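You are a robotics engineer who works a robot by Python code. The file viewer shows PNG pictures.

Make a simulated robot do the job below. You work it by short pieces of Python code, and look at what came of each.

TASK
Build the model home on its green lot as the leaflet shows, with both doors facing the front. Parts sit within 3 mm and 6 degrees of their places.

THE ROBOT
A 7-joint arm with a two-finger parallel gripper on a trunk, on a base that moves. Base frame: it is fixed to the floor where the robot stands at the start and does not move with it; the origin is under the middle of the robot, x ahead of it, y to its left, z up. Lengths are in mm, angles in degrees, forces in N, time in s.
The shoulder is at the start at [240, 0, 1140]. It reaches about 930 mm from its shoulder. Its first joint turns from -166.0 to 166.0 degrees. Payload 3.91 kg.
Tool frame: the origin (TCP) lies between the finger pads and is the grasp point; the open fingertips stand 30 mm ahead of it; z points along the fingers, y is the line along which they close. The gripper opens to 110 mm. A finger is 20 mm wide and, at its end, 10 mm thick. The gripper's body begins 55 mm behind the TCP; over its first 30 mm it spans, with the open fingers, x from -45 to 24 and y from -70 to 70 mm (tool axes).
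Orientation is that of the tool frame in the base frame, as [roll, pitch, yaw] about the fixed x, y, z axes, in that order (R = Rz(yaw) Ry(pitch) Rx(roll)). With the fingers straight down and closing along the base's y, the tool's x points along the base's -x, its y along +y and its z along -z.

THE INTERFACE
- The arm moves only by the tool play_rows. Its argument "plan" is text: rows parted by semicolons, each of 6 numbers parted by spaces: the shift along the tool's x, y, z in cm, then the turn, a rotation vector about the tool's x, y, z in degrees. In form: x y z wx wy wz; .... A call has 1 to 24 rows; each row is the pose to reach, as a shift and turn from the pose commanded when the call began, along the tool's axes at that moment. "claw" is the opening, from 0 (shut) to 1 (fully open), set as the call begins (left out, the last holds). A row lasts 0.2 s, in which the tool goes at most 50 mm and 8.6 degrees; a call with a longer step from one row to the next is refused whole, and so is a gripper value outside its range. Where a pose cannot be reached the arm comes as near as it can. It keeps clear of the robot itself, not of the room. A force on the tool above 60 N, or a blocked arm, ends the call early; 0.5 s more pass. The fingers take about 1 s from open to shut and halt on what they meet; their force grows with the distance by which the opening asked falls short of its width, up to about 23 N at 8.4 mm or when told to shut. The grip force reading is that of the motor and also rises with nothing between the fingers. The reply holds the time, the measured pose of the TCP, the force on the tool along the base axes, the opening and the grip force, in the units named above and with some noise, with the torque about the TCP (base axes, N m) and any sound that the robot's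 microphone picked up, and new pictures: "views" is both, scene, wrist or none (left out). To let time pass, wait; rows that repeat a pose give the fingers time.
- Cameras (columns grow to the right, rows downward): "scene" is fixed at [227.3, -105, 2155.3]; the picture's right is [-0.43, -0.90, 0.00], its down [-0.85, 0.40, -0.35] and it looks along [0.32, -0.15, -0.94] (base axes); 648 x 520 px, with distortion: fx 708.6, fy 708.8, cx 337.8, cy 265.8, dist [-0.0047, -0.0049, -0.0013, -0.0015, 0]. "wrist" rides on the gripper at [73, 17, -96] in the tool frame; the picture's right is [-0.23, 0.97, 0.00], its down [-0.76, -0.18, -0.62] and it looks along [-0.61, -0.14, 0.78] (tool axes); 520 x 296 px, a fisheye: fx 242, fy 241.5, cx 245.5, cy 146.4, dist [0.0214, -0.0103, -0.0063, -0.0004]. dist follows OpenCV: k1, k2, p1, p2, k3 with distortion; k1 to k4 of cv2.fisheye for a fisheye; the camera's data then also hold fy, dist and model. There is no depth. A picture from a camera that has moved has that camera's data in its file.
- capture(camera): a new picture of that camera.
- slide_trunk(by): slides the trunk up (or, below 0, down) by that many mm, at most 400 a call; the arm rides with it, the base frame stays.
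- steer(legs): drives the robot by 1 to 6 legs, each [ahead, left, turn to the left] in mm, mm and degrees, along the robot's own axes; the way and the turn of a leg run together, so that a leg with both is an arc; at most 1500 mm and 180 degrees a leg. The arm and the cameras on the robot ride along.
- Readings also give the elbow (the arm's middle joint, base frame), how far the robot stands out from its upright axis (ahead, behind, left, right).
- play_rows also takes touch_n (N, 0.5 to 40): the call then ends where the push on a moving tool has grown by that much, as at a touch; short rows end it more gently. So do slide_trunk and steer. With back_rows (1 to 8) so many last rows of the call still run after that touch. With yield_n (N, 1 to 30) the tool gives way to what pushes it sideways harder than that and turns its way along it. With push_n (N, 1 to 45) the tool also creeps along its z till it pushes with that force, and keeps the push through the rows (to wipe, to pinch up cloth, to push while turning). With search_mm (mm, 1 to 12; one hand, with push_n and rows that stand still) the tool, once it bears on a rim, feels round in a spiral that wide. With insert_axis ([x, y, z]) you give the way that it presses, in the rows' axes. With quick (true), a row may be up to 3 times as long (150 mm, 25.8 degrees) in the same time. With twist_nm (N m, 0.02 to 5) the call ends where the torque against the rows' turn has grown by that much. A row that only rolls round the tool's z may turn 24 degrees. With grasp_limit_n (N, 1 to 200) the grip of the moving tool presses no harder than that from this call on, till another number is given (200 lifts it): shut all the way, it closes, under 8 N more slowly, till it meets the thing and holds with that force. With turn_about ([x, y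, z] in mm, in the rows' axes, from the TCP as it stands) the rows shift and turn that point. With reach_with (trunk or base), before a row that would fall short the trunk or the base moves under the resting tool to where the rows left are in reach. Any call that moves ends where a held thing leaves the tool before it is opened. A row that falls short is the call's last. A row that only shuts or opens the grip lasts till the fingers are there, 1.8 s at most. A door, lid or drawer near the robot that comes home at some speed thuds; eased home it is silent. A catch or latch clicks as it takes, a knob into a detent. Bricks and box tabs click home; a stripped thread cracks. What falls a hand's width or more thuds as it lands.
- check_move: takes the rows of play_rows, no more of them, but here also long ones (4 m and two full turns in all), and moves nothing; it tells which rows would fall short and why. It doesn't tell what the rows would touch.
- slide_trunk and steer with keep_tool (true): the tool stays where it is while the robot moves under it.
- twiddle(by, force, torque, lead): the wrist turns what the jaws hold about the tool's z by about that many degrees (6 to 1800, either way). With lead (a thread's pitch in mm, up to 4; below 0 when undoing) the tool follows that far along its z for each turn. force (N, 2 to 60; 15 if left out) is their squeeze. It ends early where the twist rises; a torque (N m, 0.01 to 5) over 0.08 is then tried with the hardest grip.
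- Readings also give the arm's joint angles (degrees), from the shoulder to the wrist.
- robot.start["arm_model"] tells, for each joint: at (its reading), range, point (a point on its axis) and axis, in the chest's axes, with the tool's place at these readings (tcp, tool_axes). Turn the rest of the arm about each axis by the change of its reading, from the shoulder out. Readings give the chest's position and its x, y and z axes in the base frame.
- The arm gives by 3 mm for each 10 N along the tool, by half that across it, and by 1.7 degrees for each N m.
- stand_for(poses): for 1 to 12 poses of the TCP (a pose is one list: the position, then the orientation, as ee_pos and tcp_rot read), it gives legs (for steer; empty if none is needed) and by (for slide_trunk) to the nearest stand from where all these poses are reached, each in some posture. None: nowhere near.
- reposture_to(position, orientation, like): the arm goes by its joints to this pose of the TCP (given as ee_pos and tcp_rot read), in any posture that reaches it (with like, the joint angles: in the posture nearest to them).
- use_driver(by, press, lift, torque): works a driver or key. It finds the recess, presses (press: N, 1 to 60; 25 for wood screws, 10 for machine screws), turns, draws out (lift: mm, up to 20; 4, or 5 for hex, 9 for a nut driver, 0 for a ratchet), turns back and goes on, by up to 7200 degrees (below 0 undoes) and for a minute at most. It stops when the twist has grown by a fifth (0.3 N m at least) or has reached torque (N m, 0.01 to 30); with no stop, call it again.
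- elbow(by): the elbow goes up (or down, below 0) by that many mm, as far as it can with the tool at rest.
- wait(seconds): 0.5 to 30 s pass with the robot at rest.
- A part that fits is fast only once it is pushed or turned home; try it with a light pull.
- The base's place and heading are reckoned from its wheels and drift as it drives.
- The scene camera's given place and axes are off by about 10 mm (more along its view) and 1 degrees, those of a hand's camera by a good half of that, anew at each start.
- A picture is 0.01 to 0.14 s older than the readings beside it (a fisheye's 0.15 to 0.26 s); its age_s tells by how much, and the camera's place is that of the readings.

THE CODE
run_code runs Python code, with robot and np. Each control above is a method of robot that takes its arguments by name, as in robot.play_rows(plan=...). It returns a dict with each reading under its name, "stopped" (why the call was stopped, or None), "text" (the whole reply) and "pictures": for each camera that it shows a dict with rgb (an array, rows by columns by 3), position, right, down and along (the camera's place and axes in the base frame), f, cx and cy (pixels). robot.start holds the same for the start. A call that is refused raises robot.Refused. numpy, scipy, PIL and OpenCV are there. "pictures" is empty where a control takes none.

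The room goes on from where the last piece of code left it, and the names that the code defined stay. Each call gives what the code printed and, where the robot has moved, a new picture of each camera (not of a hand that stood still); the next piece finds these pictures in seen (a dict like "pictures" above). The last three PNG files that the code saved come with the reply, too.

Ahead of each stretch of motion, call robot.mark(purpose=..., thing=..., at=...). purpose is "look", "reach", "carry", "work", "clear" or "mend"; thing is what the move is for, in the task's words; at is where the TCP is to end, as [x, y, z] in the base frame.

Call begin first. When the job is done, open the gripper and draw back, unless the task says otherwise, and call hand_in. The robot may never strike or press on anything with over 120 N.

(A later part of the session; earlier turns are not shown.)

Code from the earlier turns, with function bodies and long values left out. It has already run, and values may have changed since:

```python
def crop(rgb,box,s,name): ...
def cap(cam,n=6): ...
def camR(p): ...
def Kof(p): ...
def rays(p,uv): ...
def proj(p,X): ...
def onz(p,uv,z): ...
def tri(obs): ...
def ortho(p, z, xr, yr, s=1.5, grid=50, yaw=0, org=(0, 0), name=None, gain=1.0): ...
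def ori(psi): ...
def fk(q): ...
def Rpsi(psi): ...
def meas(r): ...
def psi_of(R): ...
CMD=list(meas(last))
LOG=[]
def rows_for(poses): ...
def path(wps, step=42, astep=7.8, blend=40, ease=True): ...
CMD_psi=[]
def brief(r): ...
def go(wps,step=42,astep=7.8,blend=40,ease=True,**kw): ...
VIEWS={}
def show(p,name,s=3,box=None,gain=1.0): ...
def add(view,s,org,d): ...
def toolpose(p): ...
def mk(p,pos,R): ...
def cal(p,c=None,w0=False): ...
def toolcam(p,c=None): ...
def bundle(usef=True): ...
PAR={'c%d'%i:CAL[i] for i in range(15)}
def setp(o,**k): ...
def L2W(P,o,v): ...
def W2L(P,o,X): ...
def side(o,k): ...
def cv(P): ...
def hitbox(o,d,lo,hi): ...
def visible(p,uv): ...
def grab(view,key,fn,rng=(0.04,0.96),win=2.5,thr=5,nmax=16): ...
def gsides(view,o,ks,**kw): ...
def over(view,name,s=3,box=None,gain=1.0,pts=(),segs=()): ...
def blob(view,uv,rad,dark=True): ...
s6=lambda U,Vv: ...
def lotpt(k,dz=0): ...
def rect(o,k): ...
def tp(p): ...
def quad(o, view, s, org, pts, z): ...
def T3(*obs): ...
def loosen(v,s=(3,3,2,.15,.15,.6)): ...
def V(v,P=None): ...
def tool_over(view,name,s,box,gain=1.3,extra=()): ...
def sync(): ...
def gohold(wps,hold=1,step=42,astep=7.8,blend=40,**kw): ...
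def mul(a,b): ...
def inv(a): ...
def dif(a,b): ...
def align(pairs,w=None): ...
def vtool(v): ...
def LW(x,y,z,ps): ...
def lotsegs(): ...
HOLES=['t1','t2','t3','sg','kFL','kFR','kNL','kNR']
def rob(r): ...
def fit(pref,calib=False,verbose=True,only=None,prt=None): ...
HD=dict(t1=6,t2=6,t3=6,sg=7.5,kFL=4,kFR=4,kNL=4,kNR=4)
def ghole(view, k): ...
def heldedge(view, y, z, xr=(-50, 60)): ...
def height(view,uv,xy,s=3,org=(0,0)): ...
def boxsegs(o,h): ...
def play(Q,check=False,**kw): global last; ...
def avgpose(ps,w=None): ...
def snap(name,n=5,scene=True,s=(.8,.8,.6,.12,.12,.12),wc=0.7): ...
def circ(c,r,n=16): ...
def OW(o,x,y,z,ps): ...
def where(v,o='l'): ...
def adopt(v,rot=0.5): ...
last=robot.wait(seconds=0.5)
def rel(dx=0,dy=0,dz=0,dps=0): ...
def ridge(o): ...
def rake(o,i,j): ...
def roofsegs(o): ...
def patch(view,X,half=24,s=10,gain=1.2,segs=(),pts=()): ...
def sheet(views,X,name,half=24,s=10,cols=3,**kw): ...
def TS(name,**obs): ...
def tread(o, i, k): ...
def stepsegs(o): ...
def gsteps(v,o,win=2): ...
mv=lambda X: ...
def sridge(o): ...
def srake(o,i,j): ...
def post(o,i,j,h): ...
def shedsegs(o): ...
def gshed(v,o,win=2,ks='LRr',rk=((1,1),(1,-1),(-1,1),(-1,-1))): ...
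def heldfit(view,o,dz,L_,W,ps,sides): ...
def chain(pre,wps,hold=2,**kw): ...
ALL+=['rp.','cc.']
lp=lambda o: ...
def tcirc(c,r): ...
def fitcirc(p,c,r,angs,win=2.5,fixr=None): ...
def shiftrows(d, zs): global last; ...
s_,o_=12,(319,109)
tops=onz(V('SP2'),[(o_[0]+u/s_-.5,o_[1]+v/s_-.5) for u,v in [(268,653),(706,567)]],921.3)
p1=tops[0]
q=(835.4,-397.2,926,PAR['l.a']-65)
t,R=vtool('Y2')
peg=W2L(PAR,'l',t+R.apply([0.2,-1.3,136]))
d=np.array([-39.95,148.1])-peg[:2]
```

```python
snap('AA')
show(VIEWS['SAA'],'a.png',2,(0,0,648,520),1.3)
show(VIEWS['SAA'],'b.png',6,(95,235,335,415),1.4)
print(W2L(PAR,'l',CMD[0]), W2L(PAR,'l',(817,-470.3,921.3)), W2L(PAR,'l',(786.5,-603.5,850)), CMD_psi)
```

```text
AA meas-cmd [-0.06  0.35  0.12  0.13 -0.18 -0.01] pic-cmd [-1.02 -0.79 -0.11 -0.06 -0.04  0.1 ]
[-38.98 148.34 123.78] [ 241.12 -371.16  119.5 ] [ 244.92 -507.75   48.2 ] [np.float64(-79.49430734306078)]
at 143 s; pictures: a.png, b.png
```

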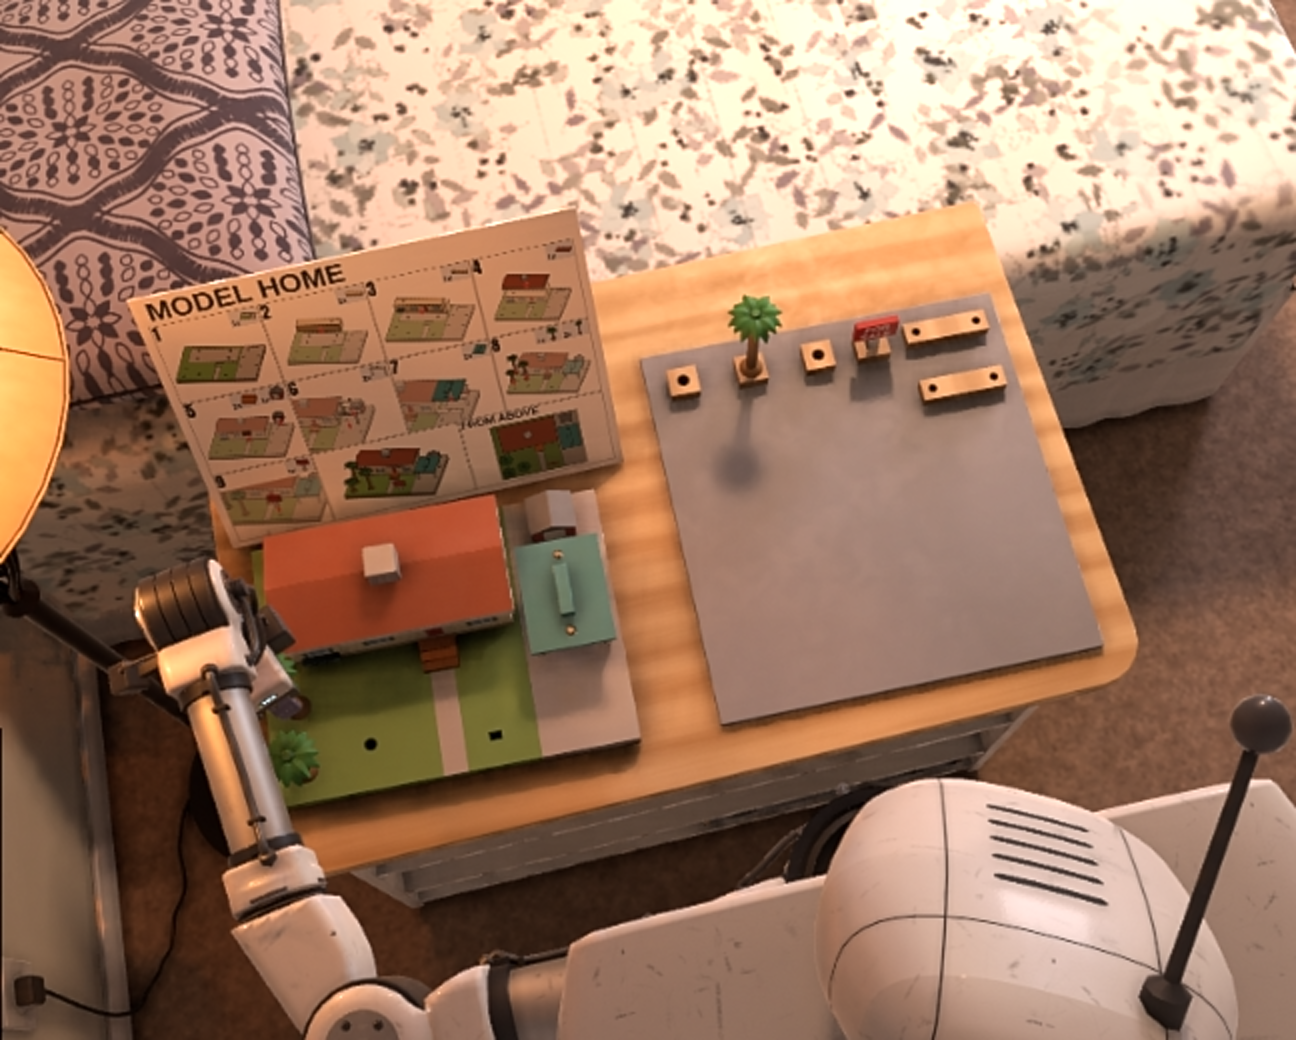

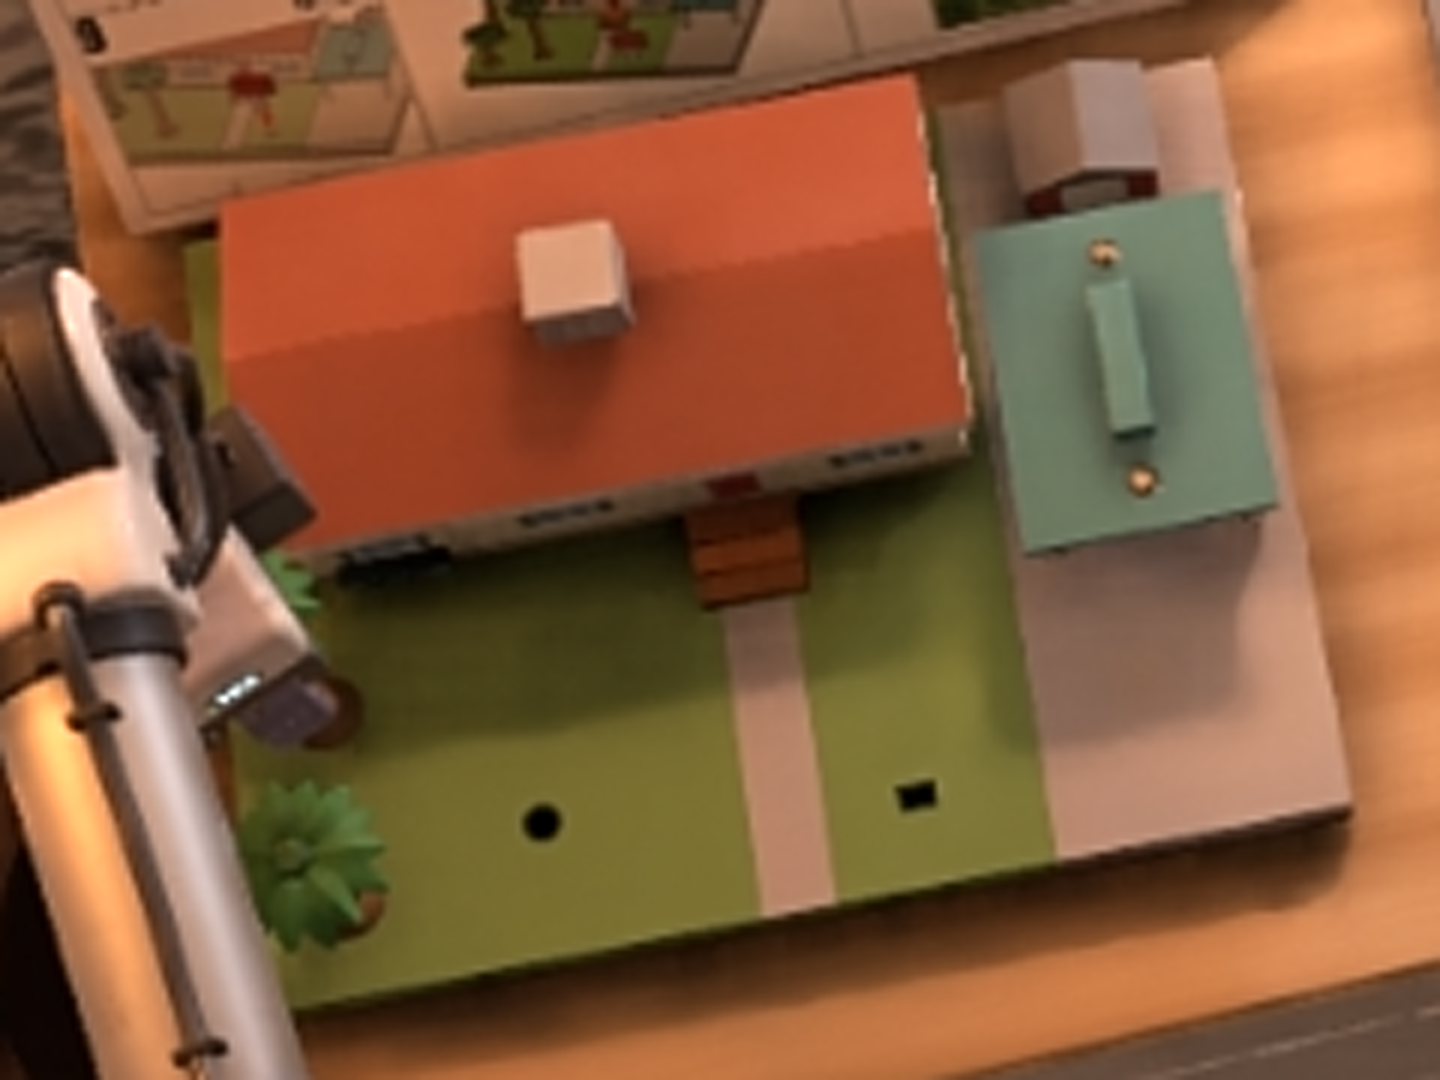

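```python
for c,r in LOG[-60:]:
    print(np.round(W2L(PAR,'l',c)[:2],1), round(c[2],1), round(r['tcp_rot'][2],1), r['gripper_width'], r['t'])
print({k:round(v,2) for k,v in PAR.items() if not k.startswith(('v','c')) and len(k)<9} )
```

```text
[ -78.8 -473.4] 858.3 75.5 65.6 25.5
[ -78.8 -473.4] 858.3 75.5 55.4 26.7
[ -78.8 -473.4] 925.0 75.5 55.4 27.9
[ 5.1 34. ] 925.0 -104.9 55.4 33.0
[33.1 35.7] 896.0 -104.6 55.4 34.7
[33.7 36. ] 884.2 -104.6 55.4 36.7
[33.7 36. ] 881.2 -104.6 55.4 37.6
[33.7 36. ] 884.7 -104.6 55.4 38.1
[33.7 36. ] 884.7 -104.6 62.3 38.8
[ 125.6 -387.3] 895.0 166.9 45.7 42.3
[ 126.  -387.5] 851.0 166.9 37.4 43.6
[ 126.  -387.5] 851.0 166.8 29.7 44.1
[62.4 35.7] 938.0 165.6 29.7 47.6
[61.3 35.4] 914.0 165.7 29.7 49.1
[61.3 35.4] 916.5 165.7 47.5 49.9
[ 170.4 -528.2] 868.0 91.5 47.5 54.2
[ 170.7 -529.1] 824.7 91.6 47.5 55.5
[ 170.7 -529.1] 824.7 91.6 35.3 56.4
[-17.    3.2] 856.0 165.6 35.3 60.5
[-13.6   3.2] 836.3 165.6 35.3 62.5
[-13.6   3.2] 837.0 165.6 47.8 63.2
[ -45.4 -619.3] 878.0 166.3 55.6 67.2
[ -45.3 -619.4] 838.0 166.3 55.6 68.3
[ -45.3 -619.4] 838.0 166.3 46.5 69.6
[  92.  -132.9] 878.0 165.5 46.5 73.1
[ 104.7 -131.3] 862.0 165.6 46.5 73.9
[ 104.7 -131.3] 849.1 165.6 46.5 75.5
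[ 104.7 -131.3] 849.6 165.6 55.6 76.3
[ 179.7 -592. ] 896.0 76.3 55.6 80.0
[ 179.8 -592.2] 863.0 76.3 21.9 81.3
[ 179.8 -592.2] 863.0 76.3 11.0 82.0
[ 179.8 -592.2] 893.0 76.2 11.0 83.5
[  50.1 -137.8] 888.0 75.0 11.0 86.7
[  50.4 -130.9] 881.0 75.6 11.0 87.7
[  50.4 -130.9] 863.1 75.6 11.0 89.6
[  50.4 -130.9] 863.4 75.6 22.2 90.4
[ 249.6 -591.3] 897.0 76.1 22.2 94.3
[ 249.2 -591.4] 863.0 76.1 22.2 95.5
[ 249.2 -591.4] 863.0 76.1 11.1 96.2
[ -29.6 -132.8] 888.0 75.6 11.0 100.3
[ -29.8 -131.4] 863.7 75.1 11.0 102.4
[ -29.8 -131.4] 864.1 75.1 23.9 103.2
[  69.4 -593.7] 862.0 165.9 23.9 106.8
[  69.5 -593.6] 826.2 165.9 23.9 108.0
[  69.5 -593.6] 826.2 165.9 12.9 108.7
[  10.1 -132.9] 910.0 165.4 12.9 112.2
[  11.3 -131.4] 890.1 165.4 12.9 114.2
[  11.3 -131.4] 890.5 165.4 26.0 115.0
[ 242.2 -445.8] 916.0 75.5 72.2 118.5
[ 242.2 -445.8] 877.0 75.6 64.3 119.6
[ 242.2 -445.8] 877.0 75.6 54.8 120.8
[ 242.2 -445.8] 907.0 75.6 54.9 122.3
[-103.8  148.1] 904.0 75.4 54.9 126.8
[-103.6  149. ] 876.6 75.5 54.9 129.1
[-103.6  149. ] 877.0 75.5 69.7 129.8
[ 240.5 -296.2] 965.0 100.5 69.7 134.1
[ 240.7 -295.8] 926.0 100.5 63.8 135.4
[ 240.7 -295.8] 926.0 100.5 54.3 136.5
[-39.9 148. ] 953.0 100.5 54.3 141.0
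[-39.  148.3] 925.6 100.5 54.3 143.2
{'b.x': np.float64(587.35), 'b.y': np.float64(-424.14), 'b.a': np.float64(-13.86), 'b.z': np.float64(835.81), 'b.L': np.float64(220.36), 'b.W': np.float64(56.25), 'f.x': np.float64(481.85), 'f.y': np.float64(-488.45), 'f.a': np.float64(-14.32), 'f.z': np.float64(835.83), 'f.L': np.float64(220.43), 'f.W': np.float64(56.26), 'l.x': np.float64(676.4), 'l.y': np.float64(-50.62), 'l.a': np.float64(-14.49), 'l.z': np.float64(801.8), 'l.L': np.float64(360.12), 'l.W': np.float64(270.19), 'h.t3x': np.float64(-39.89), 'h.t3y': np.float64(148.16), 'h.t2x': np.float64(-103.99), 'h.t2y': np.float64(147.99), 'h.t1x': np.float64(-89.9), 'h.t1y': np.float64(82.12), 'h.sgx': np.float64(-104.87), 'h.sgy': np.float64(-40.08), 'h.kFLx': np.float64(49.96), 'h.kFLy': np.float64(-97.08), 'h.kFRx': np.float64(50.04), 'h.kFRy': np.float64(-165.01), 'h.kNLx': np.float64(-29.85), 'h.kNLy': np.float64(-97.07), 'h.kNRx': np.float64(-29.87), 'h.kNRy': np.float64(-165.01), 'h.pFLx': np.float64(91.26), 'h.pFLy': np.float64(106.08), 'h.pFRx': np.float64(91.91), 'h.pFRy': np.float64(-33.96), 'h.pNLx': np.float64(34.06), 'h.pNLy': np.float64(106.67), 'h.pNRx': np.float64(34.62), 'h.pNRy': np.float64(-33.89), 'slab.F': np.float64(118.17), 'slab.N': np.float64(5.88), 'slab.L': np.float64(146.19), 'slab.R': np.float64(-74.09), 'pk1.F': np.float64(2.97), 'pk1.N': np.float64(-29.28), 'pk1.L': np.float64(21.51), 'pk1.R': np.float64(-15.61), 'pk2.F': np.float64(124.43), 'pk2.N': np.float64(86.32), 'pk2.L': np.float64(-108.18), 'pk2.R': np.float64(-153.99), 'walk.F': -30.11, 'walk.N': -135.41, 'walk.L': np.float64(15.1), 'walk.R': np.float64(-9.11), 'drv.F': 135.95, 'drv.N': -135.6, 'drv.L': np.float64(-82.32), 'drv.R': -181.05, 'b2.x': np.float64(563.0), 'b2.y': np.float64(-453.95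), 'b2.a': np.float64(-12.97), 'b2.z': np.float64(835.8), 'b2.L': np.float64(220.36), 'b2.W': np.float64(56.24), 'b3.x': np.float64(562.95), 'b3.y': np.float64(-454.01), 'b3.a': np.float64(-12.97), 'b3.z': np.float64(835.8), 'b3.L': np.float64(220.35), 'b3.W': np.float64(56.21), 'bp.x': np.float64(773.33), 'bp.y': np.float64(-38.93), 'bp.a': np.float64(-14.6), 'bp.z': np.float64(851.55), 'bp.L': np.float64(220.1), 'bp.W': np.float64(56.22), 'r.x': np.float64(701.59), 'r.y': np.float64(-457.23), 'r.a': np.float64(-13.07), 'r.z': np.float64(796.28), 'r.L': np.float64(232.77), 'r.W': np.float64(124.22), 'r.H': np.float64(17.73), 'fp.x': np.float64(717.91), 'fp.y': np.float64(-24.69), 'fp.a': np.float64(-14.34), 'fp.z': np.float64(851.61), 'fp.L': np.float64(220.1), 'fp.W': np.float64(56.2), 'rt.x': np.float64(747.29), 'rt.y': np.float64(-32.05), 'rt.a': np.float64(-14.63), 'rt.z': np.float64(881.1), 'rt.L': np.float64(232.82), 'rt.W': np.float64(124.28), 'rt.H': np.float64(17.75), 'k1.x': np.float64(702.49), 'k1.y': np.float64(-668.68), 'k1.a': np.float64(-13.69), 'k1.z': np.float64(848.01), 'k1.L': np.float64(79.67), 'k1.W': np.float64(11.94), 'k2.x': np.float64(770.2), 'k2.y': np.float64(-685.29), 'k2.a': np.float64(-13.82), 'k2.z': np.float64(848.02), 'k2.L': np.float64(79.66), 'k2.W': np.float64(11.94), 's.x': np.float64(709.37), 's.y': np.float64(-605.37), 's.a': np.float64(-88.68), 's.z': np.float64(804.24), 's.L': np.float64(36.13), 's.W': np.float64(30.58), 's.H': np.float64(4.45), 'sy.x': np.float64(709.28), 'sy.y': np.float64(-605.43), 'sy.a': np.float64(-87.08), 'sy.z': np.float64(803.84), 'sy.L': np.float64(36.17), 'sy.W': np.float64(30.54), 'sy.H': np.float64(4.39), 'sh.x': np.float64(477.83), 'sh.y': np.float64(-638.92), 'sh.a': np.float64(-13.59), 'sh.z': np.float64(820.56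), 'sh.L': np.float64(47.9), 'sh.W': np.float64(39.99), 'sh.H': np.float64(11.39), 'sc.x': np.float64(731.76), 'sc.y': np.float64(-201.65), 'sc.a': np.float64(-14.52), 'sc.z': np.float64(861.76), 'sc.L': np.float64(48.0), 'sc.W': np.float64(39.99), 'sc.H': np.float64(11.65), 'kh.x': np.float64(769.85), 'kh.y': np.float64(-685.58), 'kh.a': np.float64(-13.67), 'kh.z': np.float64(847.72), 'kh.L': np.float64(79.7), 'kh.W': np.float64(12.13), 'kb.x': np.float64(691.82), 'kb.y': np.float64(-190.92), 'kb.a': np.float64(-14.29), 'kb.z': np.float64(847.51), 'kb.L': np.float64(79.78), 'kb.W': np.float64(11.8), 'hd.x': 595.02, 'hd.y': -642.81, 'hd.a': -13.85, 'hd.z': 805.0, 'hd.L': 12.0, 'hd.W': 48.0, 'kf.x': np.float64(615.38), 'kf.y': np.float64(-170.29), 'kf.a': np.float64(-14.56), 'kf.z': np.float64(847.62), 'kf.L': np.float64(79.76), 'kf.W': np.float64(11.87), 'rp.x': np.float64(744.55), 'rp.y': np.float64(-31.77), 'rp.a': np.float64(-14.37), 'rp.z': np.float64(861.48), 'rp.L': np.float64(232.62), 'rp.W': np.float64(124.33), 'rp.H': np.float64(17.72)}
at 143 s; pictures: none, as the robot has not moved
```

```python
robot.mark(purpose='clear',thing='tall palm',at=list(rel(dz=44)[:3]))
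play([rel(dz=.4)],claw=70/110)
pg=(817,-470.3,965,PAR['l.a']-90)
robot.mark(purpose='reach',thing='second tall palm',at=[817,-470.3,926])
Q=chain([rel(dz=8),rel(dz=26)],[rel(dz=48),LW(140,-300,974,-86),pg],hold=2,blend=[14,70])
print(len(Q)); 
for q in Q: print(np.round(W2L(PAR,'l',q[:3])[:2],1),np.round(q[2:],1))
play(Q,check=True)
```

```text
t 143.9 pos [675.7, 103.1, 925.7] psi -79.5 rot [179.8, -0.1, 100.5] F [0.0, -0.4, -0.2] T [-0.01, -0.01, 0.02] w 70.3 gf 0.0 stop None
   cmd [675.76 102.75 925.98] q [-97.9, 85.5, 86.6, 88.7, -85.4, -93.2, 76.0] elbow [313.2, 88.1, 1113.7] chest [151.2, -242.5, 1139.6]
   >> joints allow a turn about the tool's z of: [90.0, -250.0]
21
[-39.  148.3] [934.  -79.5]
[-39.  148.3] [952.  -79.5]
[-38.4 146.8] [968.  -79.6]
[-27.  118.4] [974.  -80.9]
[-11.9  80.6] [974.  -82.7]
[ 3.2 42.7] [974.  -84.4]
[18.3  4.9] [974.  -86.2]
[ 33.4 -33. ] [974. -88.]
[ 48.5 -70.8] [974.  -89.8]
[  63.6 -108.7] [974.  -91.5]
[  78.7 -146.5] [974.  -93.3]
[  93.8 -184.4] [974.  -95.1]
[ 109.  -222.2] [974.  -96.8]
[ 125.4 -259.5] [973.8 -98.6]
[ 147.6 -293.6] [ 972.7 -100.3]
[ 175.6 -323.1] [ 970.7 -101.8]
[ 207.9 -347.8] [ 968.  -103.2]
[ 231.1 -364.1] [ 965.9 -104.1]
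[ 241.1 -371.2] [ 965.  -104.5]
[ 241.1 -371.2] [ 965.  -104.5]
[ 241.1 -371.2] [ 965.  -104.5]
21 every row is in reach
at 144 s; pictures: scene, wrist
```

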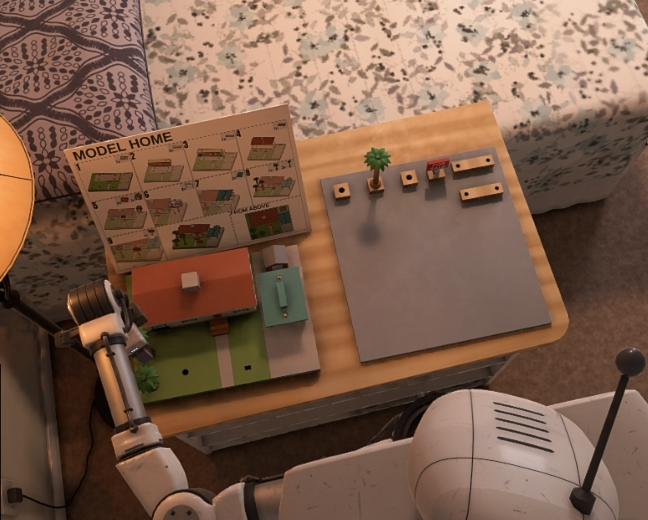

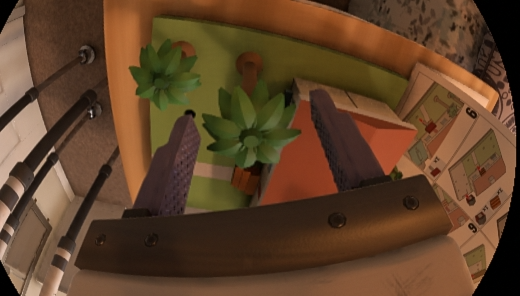

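```python
play(Q)
snap('AB')
c=fitcirc(V('AB'),(817,-470.3,921.3),4,np.arange(0,360,10),1.5); print(c, vtool('AB')[0])
over('AB','a.png',segs=circ(c[0],4)+circ(c[0]-[0,0,15],28),gain=1.4)
show(VIEWS['SAB'],'b.png',6,(95,235,335,415),1.4)
```

```text
t 148.3 pos [816.4, -470.8, 964.3] psi -104.5 rot [179.9, -0.2, 75.5] F [-1.1, -0.1, 0.0] T [-0.02, -0.01, 0.03] w 70.3 gf 0.1 stop None
   cmd [ 817.  -470.3  965. ] q [-31.7, 90.3, 85.6, 77.6, -89.1, -94.4, 45.8] elbow [599.9, -181.4, 1140.7] chest [150.6, -242.7, 1138.0]
   >> mean force: [0.06, -0.19, -0.03]
   >> joints allow a turn about the tool's z of: [120.0, -220.0]
AB meas-cmd [-0.6  -0.5  -0.7   0.17 -0.15 -0.01] pic-cmd [-1.23 -1.48 -1.16  0.18 -0.09  0.09]
(array([ 816.89, -470.65,  921.3 ]), np.float64(3.72), 0.04) [ 816.32 -471.03  964.31]
at 148 s; pictures: scene, wrist, a.png, b.png
```

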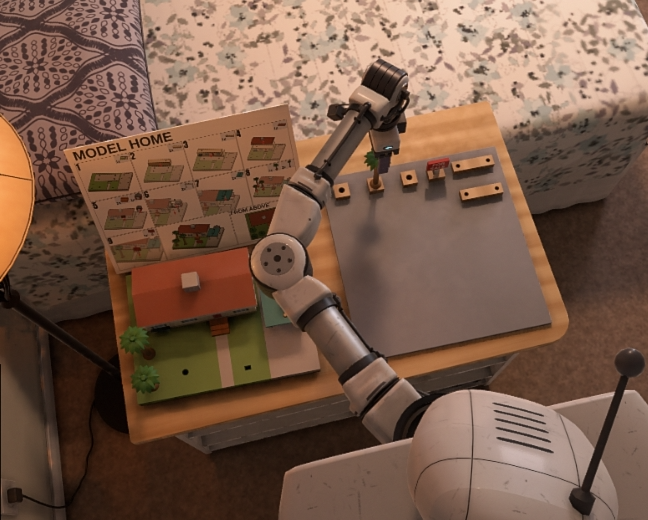

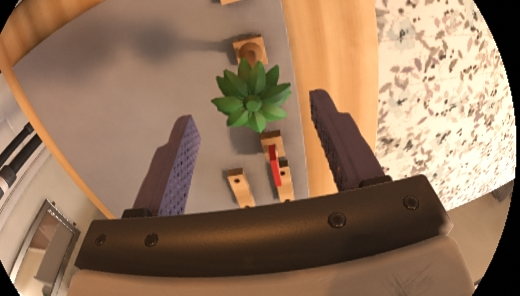

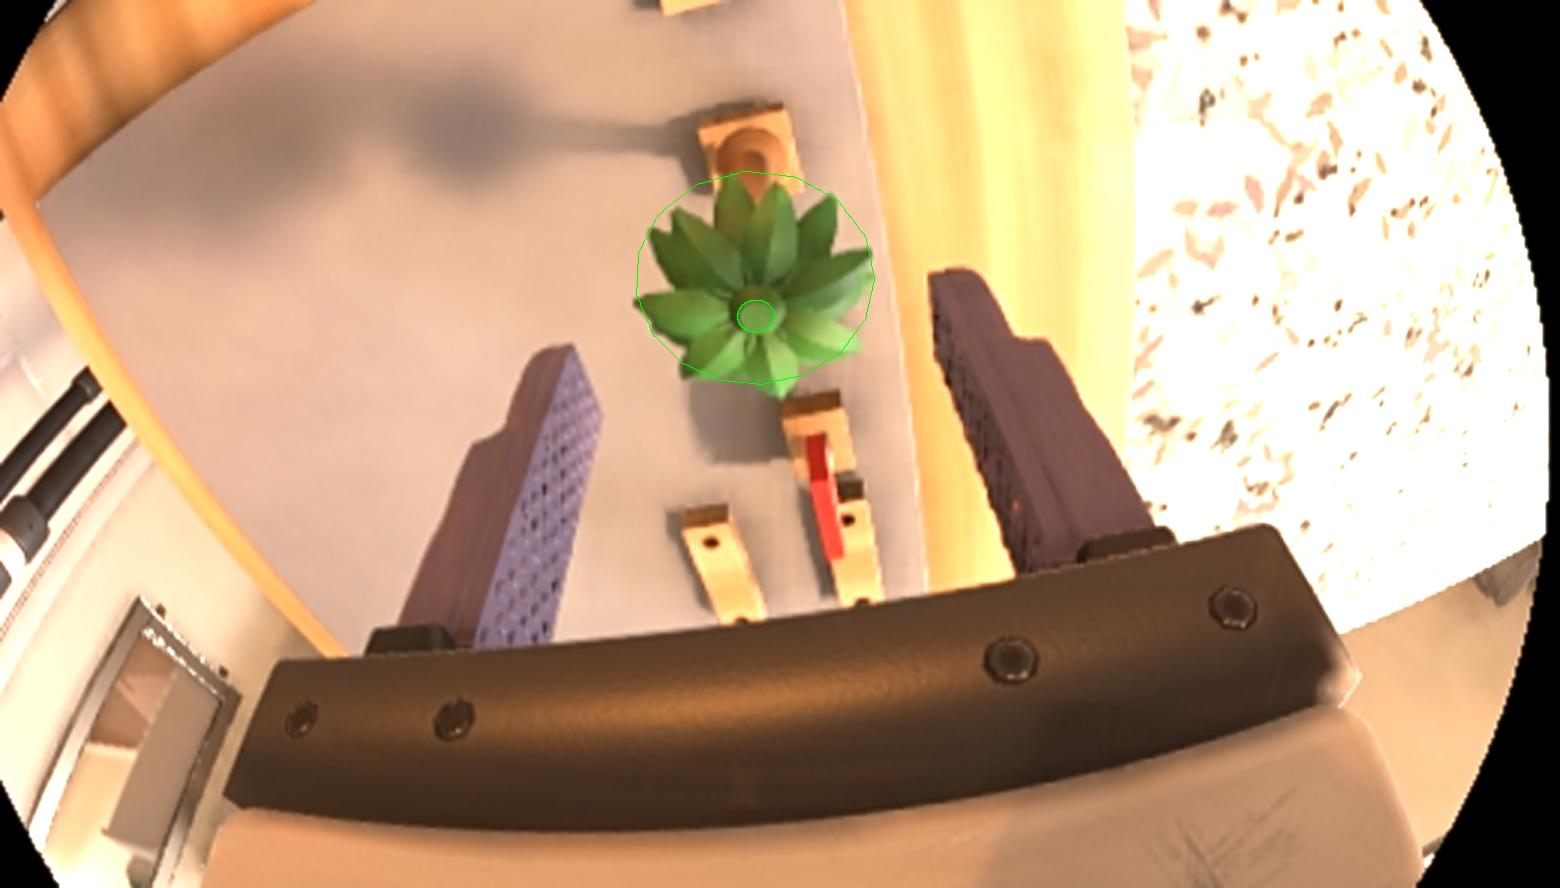

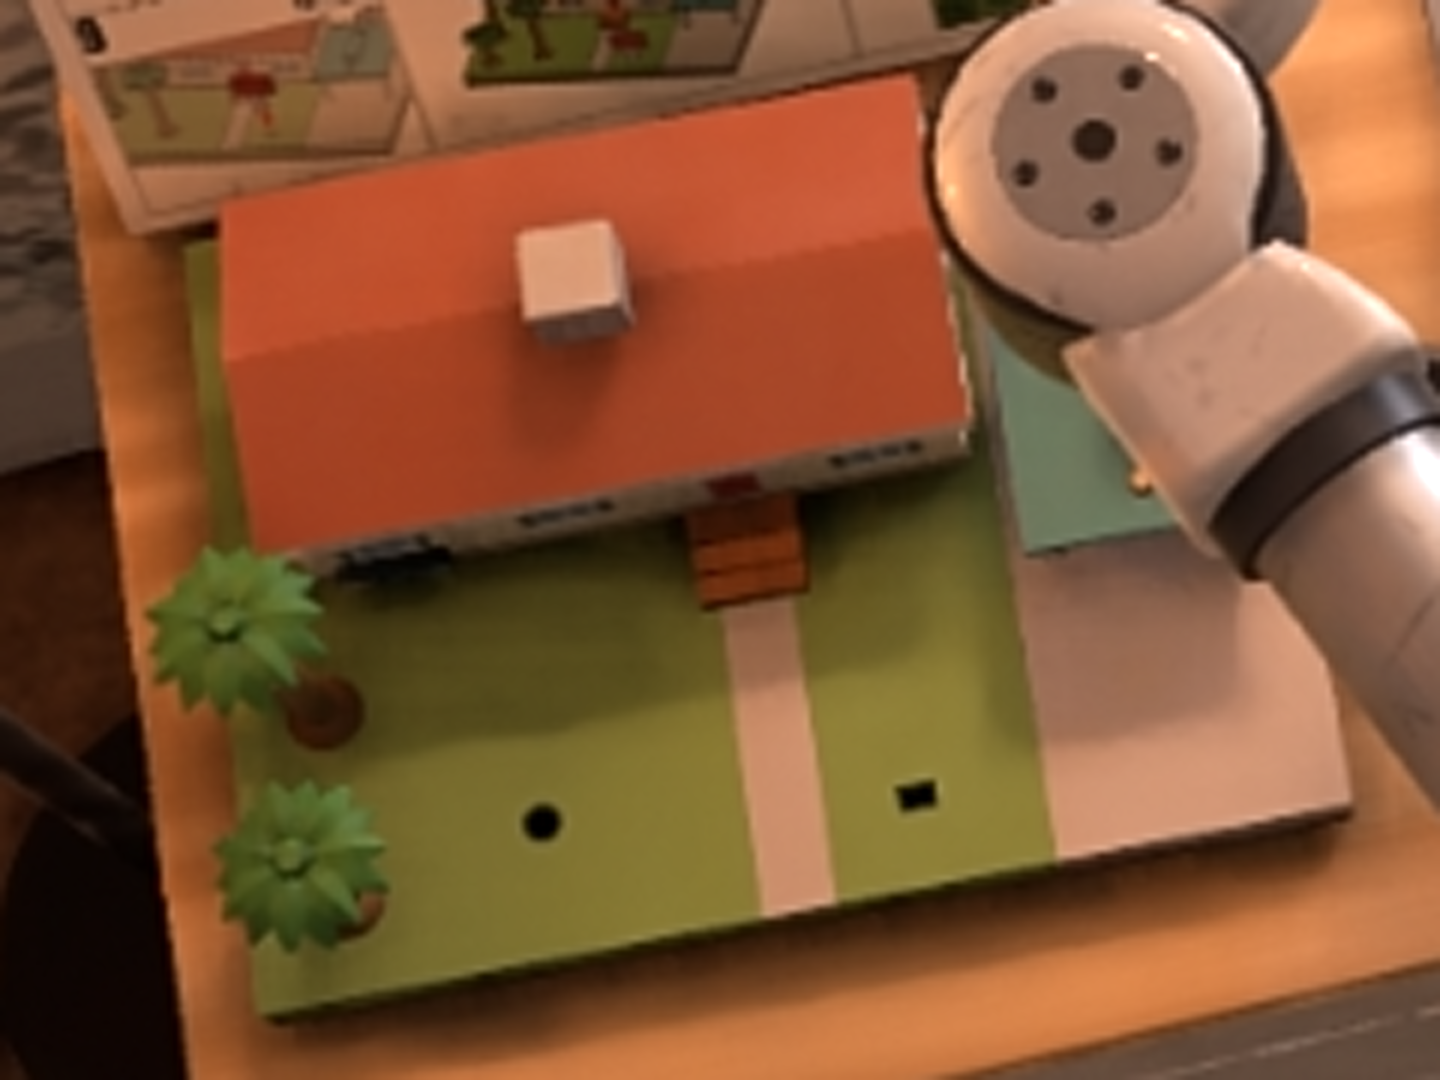

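```python
g=(817.1,-470.3,926.3,PAR['l.a']-90)
robot.mark(purpose='reach',thing='second tall palm',at=list(g[:3]))
go([g],step=14,claw=64/110)
play([g],claw=0,grasp_limit_n=12)
snap('AC',scene=False)
print(fitcirc(V('AC'),(817,-470.3,921.3),4,np.arange(0,360,10),1.5), vtool('AC')[0])
print(fitcirc(toolcam(VIEWS['AC'],cv(PAR)),(-.5,0,124.4),13,np.arange(-100,101,6),2.5))
over('AC','a.png',gain=1.3)
```

```text
t 149.6 pos [816.7, -470.8, 926.5] psi -104.5 rot [179.9, -0.2, 75.5] F [0.3, 0.0, -0.4] T [0.04, 0.02, 0.0] w 65.5 gf 0.1 stop None
   cmd [ 817.1 -470.3  926.3] q [-31.8, 87.7, 88.4, 77.8, -87.1, -91.2, 45.7] elbow [600.8, -180.8, 1123.5] chest [150.6, -243.7, 1138.8]
   >> joints allow a turn about the tool's z of: [120.0, -220.0]
t 150.5 pos [816.9, -470.7, 926.5] psi -104.5 rot [179.9, -0.2, 75.5] F [0.6, 0.2, 0.5] T [0.02, -0.02, -0.02] w 54.5 gf 10.6 stop None
   cmd [ 817.1 -470.3  926.3] q [-31.8, 87.6, 88.3, 77.8, -87.1, -91.2, 45.8] elbow [600.8, -180.8, 1123.5] chest [150.6, -243.7, 1138.8]
   >> mean force: [-0.16, 0.32, -0.07]
   >> joints allow a turn about the tool's z of: [120.0, -220.0]
AC meas-cmd [-0.2  -0.4   0.2   0.17 -0.15 -0.01] pic-cmd [-1.06  0.01 -0.9   0.1  -0.14 -0.09]
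(array([ 816.62, -470.33,  921.3 ]), np.float64(3.86), 0.1) [ 816.63 -470.44  926.04]
(array([ -0.19,  -0.01, 124.4 ]), np.float64(12.86), 0.05)
at 151 s; pictures: scene, wrist, a.png
```

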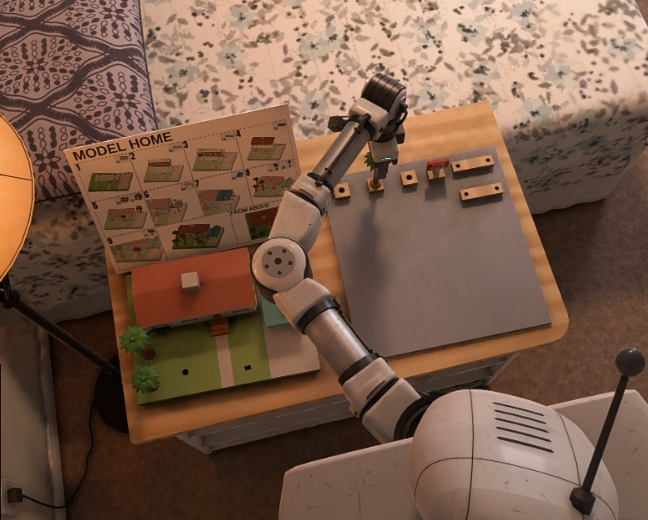

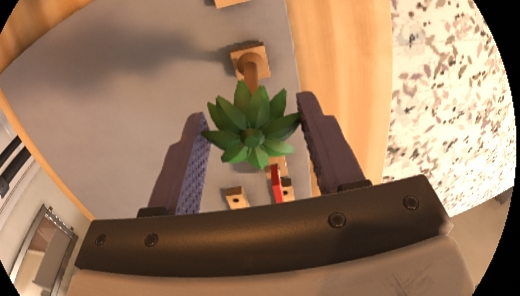

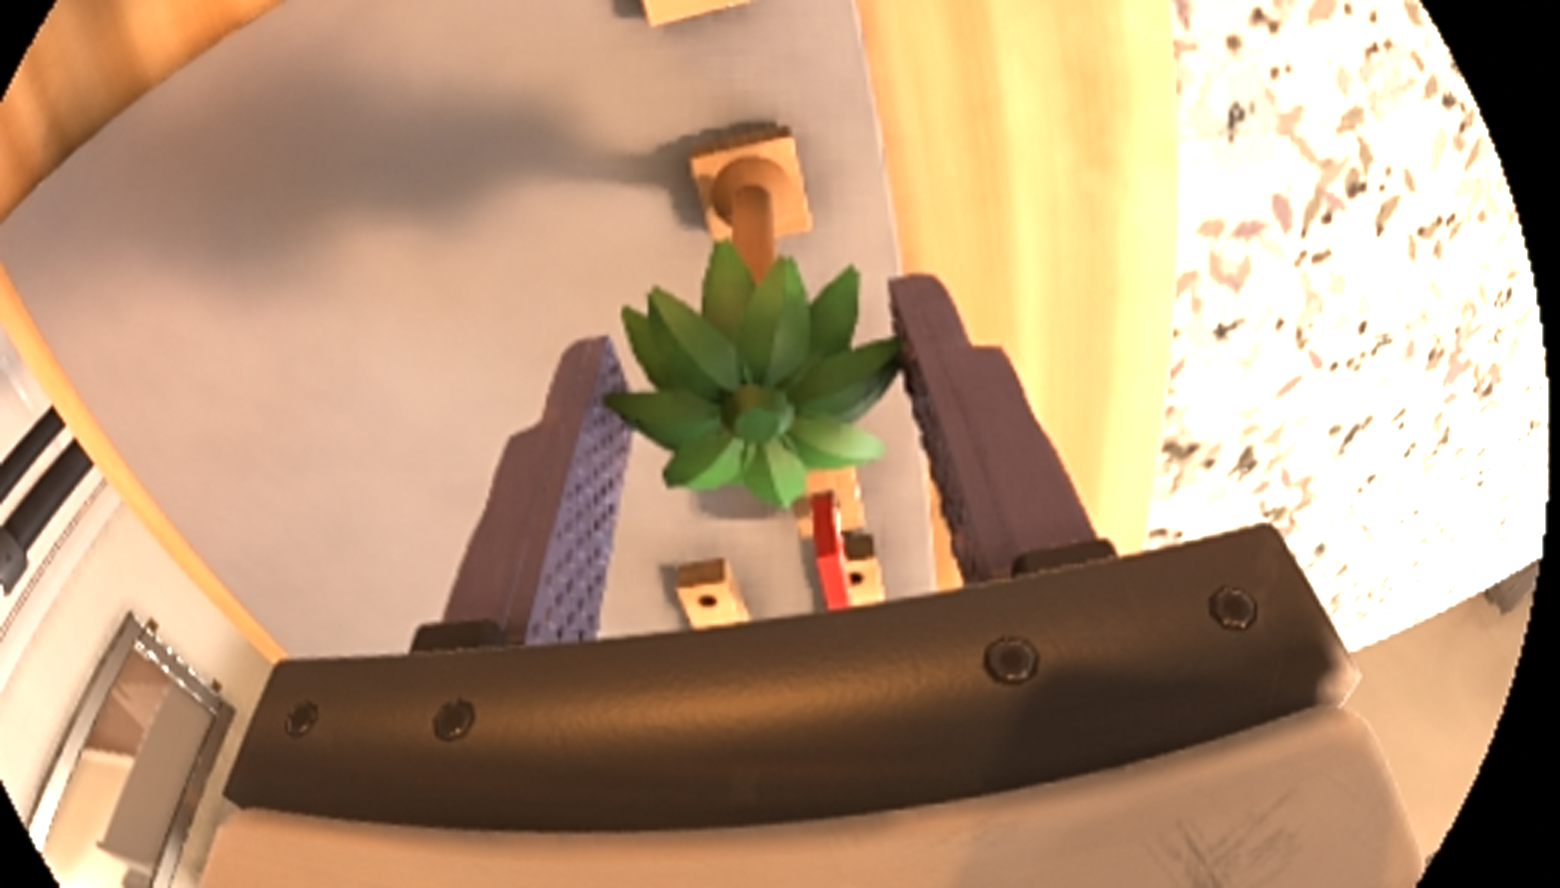

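```python
end=LW(-89.9,82.1,953,-90)
robot.mark(purpose='carry',thing='second tall palm',at=list(LW(-89.9,82.1,926,-90)[:3]))
Q=chain([rel(dz=6),rel(dz=16)],[rel(dz=52),LW(70,-225,1018,-90),LW(-58,-78,1018,-90),LW(-89.9,82.1,978,-90),end],hold=2,blend=[22,60,60,22],step=44)
print(len(Q))
for q in Q: print(np.round(W2L(PAR,'l',q[:3])[:2],1),np.round(q[2]-137,1))
play(Q,check=True)
```

```text
21
[ 241.2 -371.1] 795.3
[ 241.2 -371.1] 805.3
[ 241.1 -371.1] 822.0
[ 225.6 -357.8] 844.9
[ 194.2 -331. ] 852.2
[ 162.9 -304.3] 859.5
[ 131.5 -277.5] 866.7
[ 100.3 -250.5] 873.7
[  70.1 -222. ] 878.5
[  41.3 -191.8] 880.8
[  13.7 -160.3] 881.0
[ -13.8 -128.8] 881.0
[-39.3 -95.7] 879.8
[-58.2 -58.8] 874.8
[-69.7 -19.5] 866.4
[-77.6  20.4] 856.4
[-85.5  60.2] 846.5
[-89.7  80.9] 828.4
[-89.9  82.1] 816.0
[-89.9  82.1] 816.0
[-89.9  82.1] 816.0
21 every row is in reach
at 151 s; pictures: scene, wrist
```

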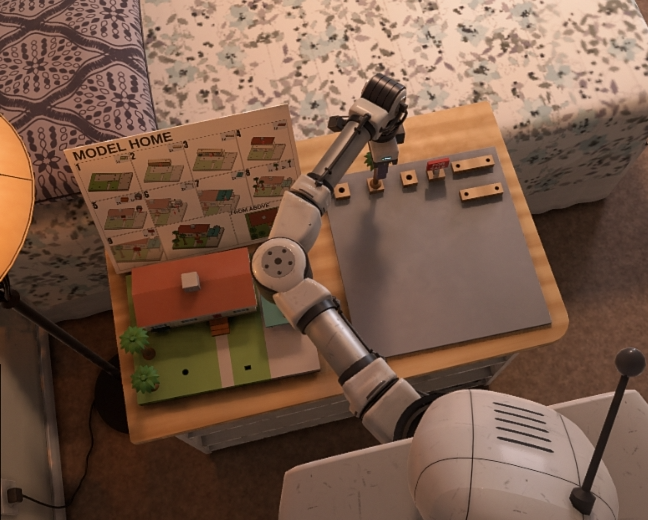

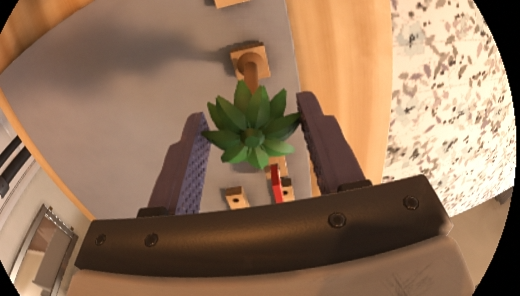

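```python
play(Q)
snap('AD')
fl=fitcirc(toolcam(VIEWS['AD'],cv(PAR)),(-.5,0,124.4),13,np.arange(-100,101,6),2.5); print(fl)
over('AD','a.png',segs=lotsegs(),pts=[lotpt(k)(PAR) for k in ('t1','sg','t2','t3')],gain=1.7)
```

```text
t 154.8 pos [610.1, 51.2, 951.7] psi -104.5 rot [179.9, -0.2, 75.5] F [-1.2, 0.0, -0.8] T [0.02, -0.02, 0.0] w 54.5 gf 10.8 stop None
   cmd [609.9   51.36 953.  ] q [-107.9, 89.4, 86.7, 108.0, -90.2, -93.1, 91.6] elbow [251.5, 92.4, 1137.7] chest [150.6, -243.7, 1138.4]
   >> mean force: [-0.09, 0.7, -0.92]
   >> joints allow a turn about the tool's z of: [80.0, -260.0]
AD meas-cmd [ 0.2  -0.16 -1.3   0.17 -0.15 -0.01] pic-cmd [-0.54 -0.75 -0.21  0.16 -0.19 -0.07]
(array([  0.09,  -0.08, 124.4 ]), np.float64(12.81), 0.06)
at 155 s; pictures: scene, wrist, a.png
```

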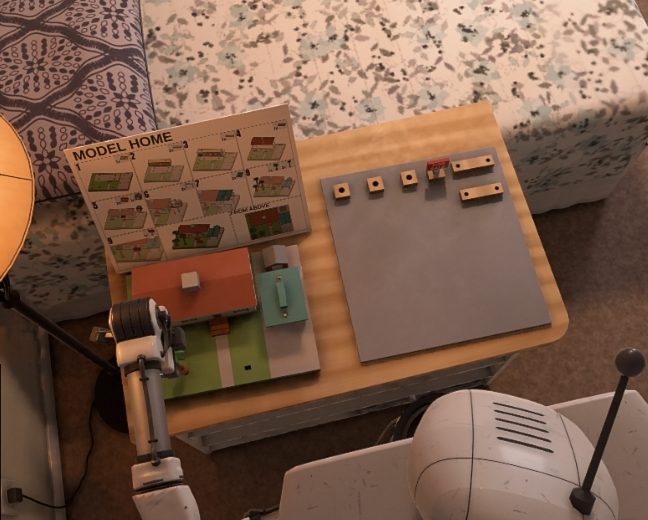

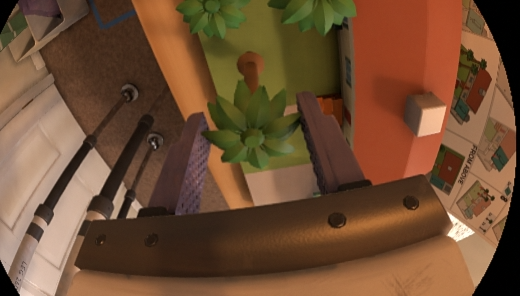

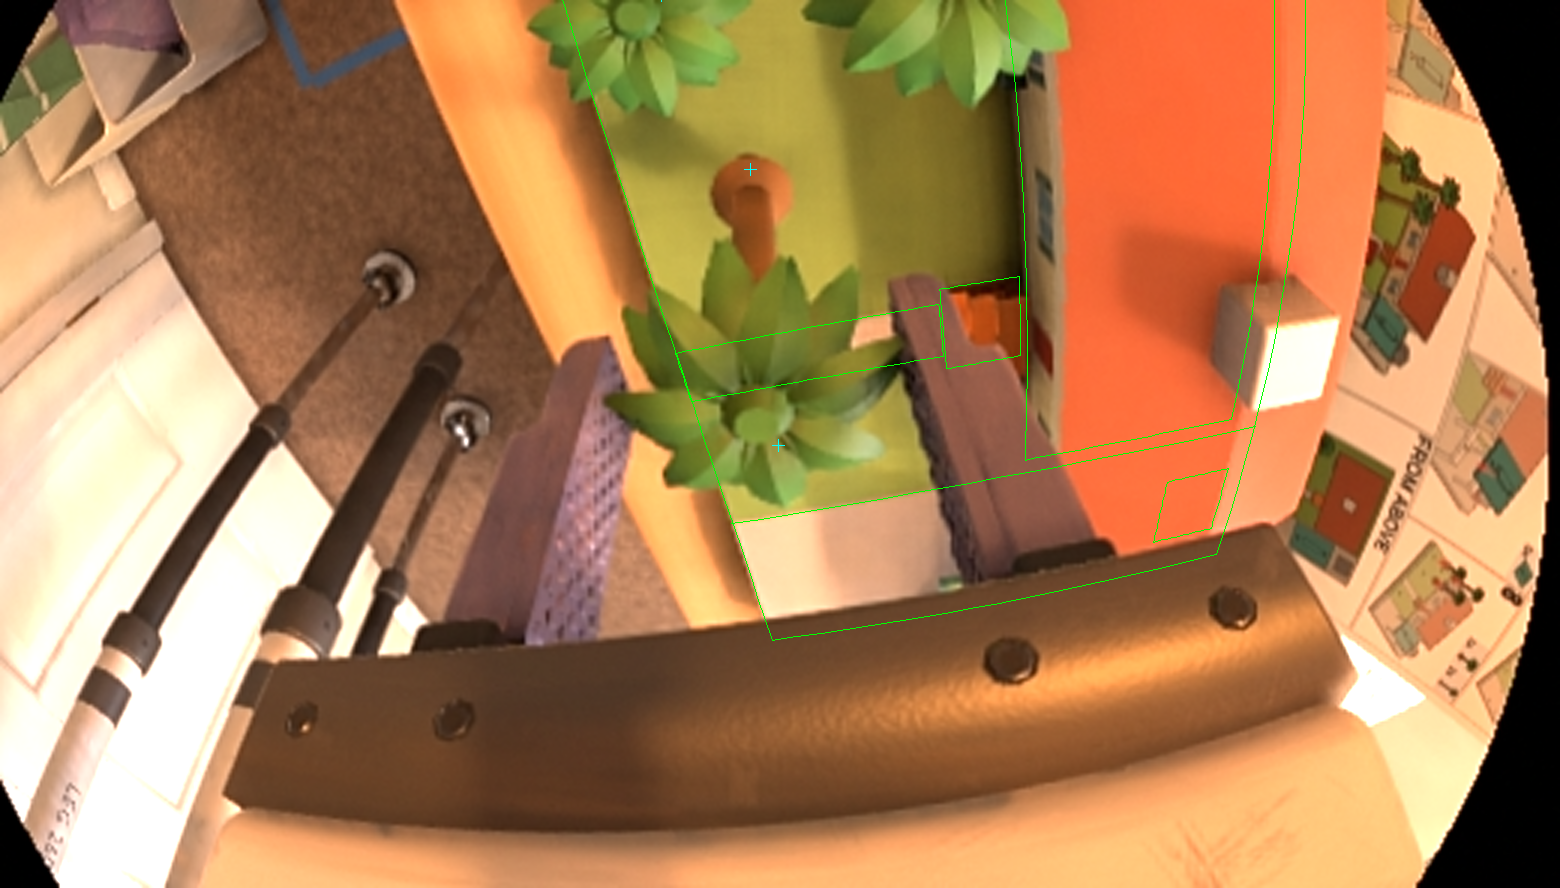

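```python
print(side('l','N')(PAR), [W2L(PAR,'l',q) for q in side('l','N')(PAR)], [W2L(PAR,'l',q) for q in rect('drv','L')(PAR)],[W2L(PAR,'l',q) for q in rect('walk','L')(PAR)], HD)
over('AD','a.png',14,(215,30,290,100),gain=1.9,segs=circ(lotpt('t1')(PAR),HD['t1'],32),pts=[lotpt('t1')(PAR)])
```

```text
[array([590.65, 157.51, 801.8 ]), array([ 500.55, -191.16,  801.8 ])] [array([-135.1 ,  180.06,    0.  ]), array([-135.1 , -180.06,    0.  ])] [array([-135.6 ,  -82.32,    0.  ]), array([135.95, -82.32,   0.  ])] [array([-135.41,   15.1 ,    0.  ]), array([-30.11,  15.1 ,   0.  ])] {'t1': 6, 't2': 6, 't3': 6, 'sg': 7.5, 'kFL': 4, 'kFR': 4, 'kNL': 4, 'kNR': 4}
at 155 s; pictures: a.png
```

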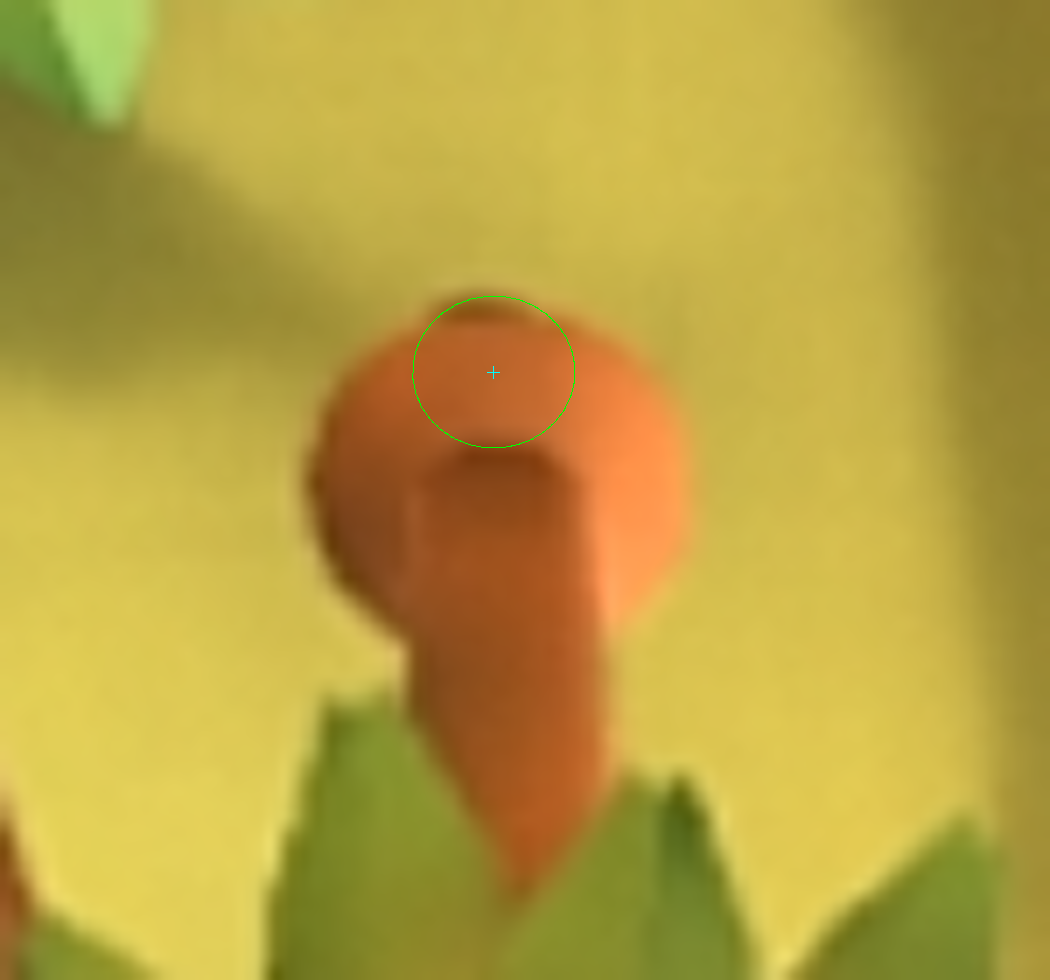

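```python
p=V('AD')
def tpar(fn,UV):
    A_,B_=fn(PAR); t=np.linspace(0,1,400); uv=(proj(p,A_+t[:,None]*(B_-A_))+.5)*3
    return [float(t[np.linalg.norm(uv-u,axis=1).argmin()]) for u in UV]
a=tpar(side('l','N'),[(603,125),(645,270),(724,495),(755,590)]); print(a)
gsides('AD','l','N',rng=[(a[0],a[1]),(a[2],a[3])],win=1.5,thr=4)
b=tpar(rect('drv','L'),[(745,521),(920,492)]); grab('AD','drvL',rect('drv','L'),rng=tuple(b),win=2,thr=4)
b=tpar(rect('walk','L'),[(860,317),(887,313)]); grab('AD','walkL',rect('walk','L'),rng=tuple(b),win=2,thr=4)
fit(ALL,True,False,prt=['l.x','l.y','l.a','l.z'])
where('AD')
t,R=vtool('AD'); peg=t+R.apply([.1,-.1,136.5]); pl=W2L(PAR,'l',peg); print(pl)
d=np.array([PAR['h.t1x'],PAR['h.t1y']])-pl[:2]; print(d)
over('AD','a.png',14,(215,30,290,100),gain=1.9,segs=circ(lotpt('t1')(PAR),HD['t1'],32),pts=[lotpt('t1')(PAR)])
over('AD','b.png',gain=1.7)
```

```text
[0.19298245614035087, 0.3508771929824561, 0.6741854636591478, 0.8696741854636592]
tcp in l [-89.69  81.8  150.81] z 952.6 psi -90.00 [179.9   -0.11  75.51] vs cmd [ 0.11 -0.33 -0.4   0.09 -0.12 -0.  ]
[-89.56  82.17  14.31]
[-0.35 -0.06]
at 155 s; pictures: a.png, b.png
```

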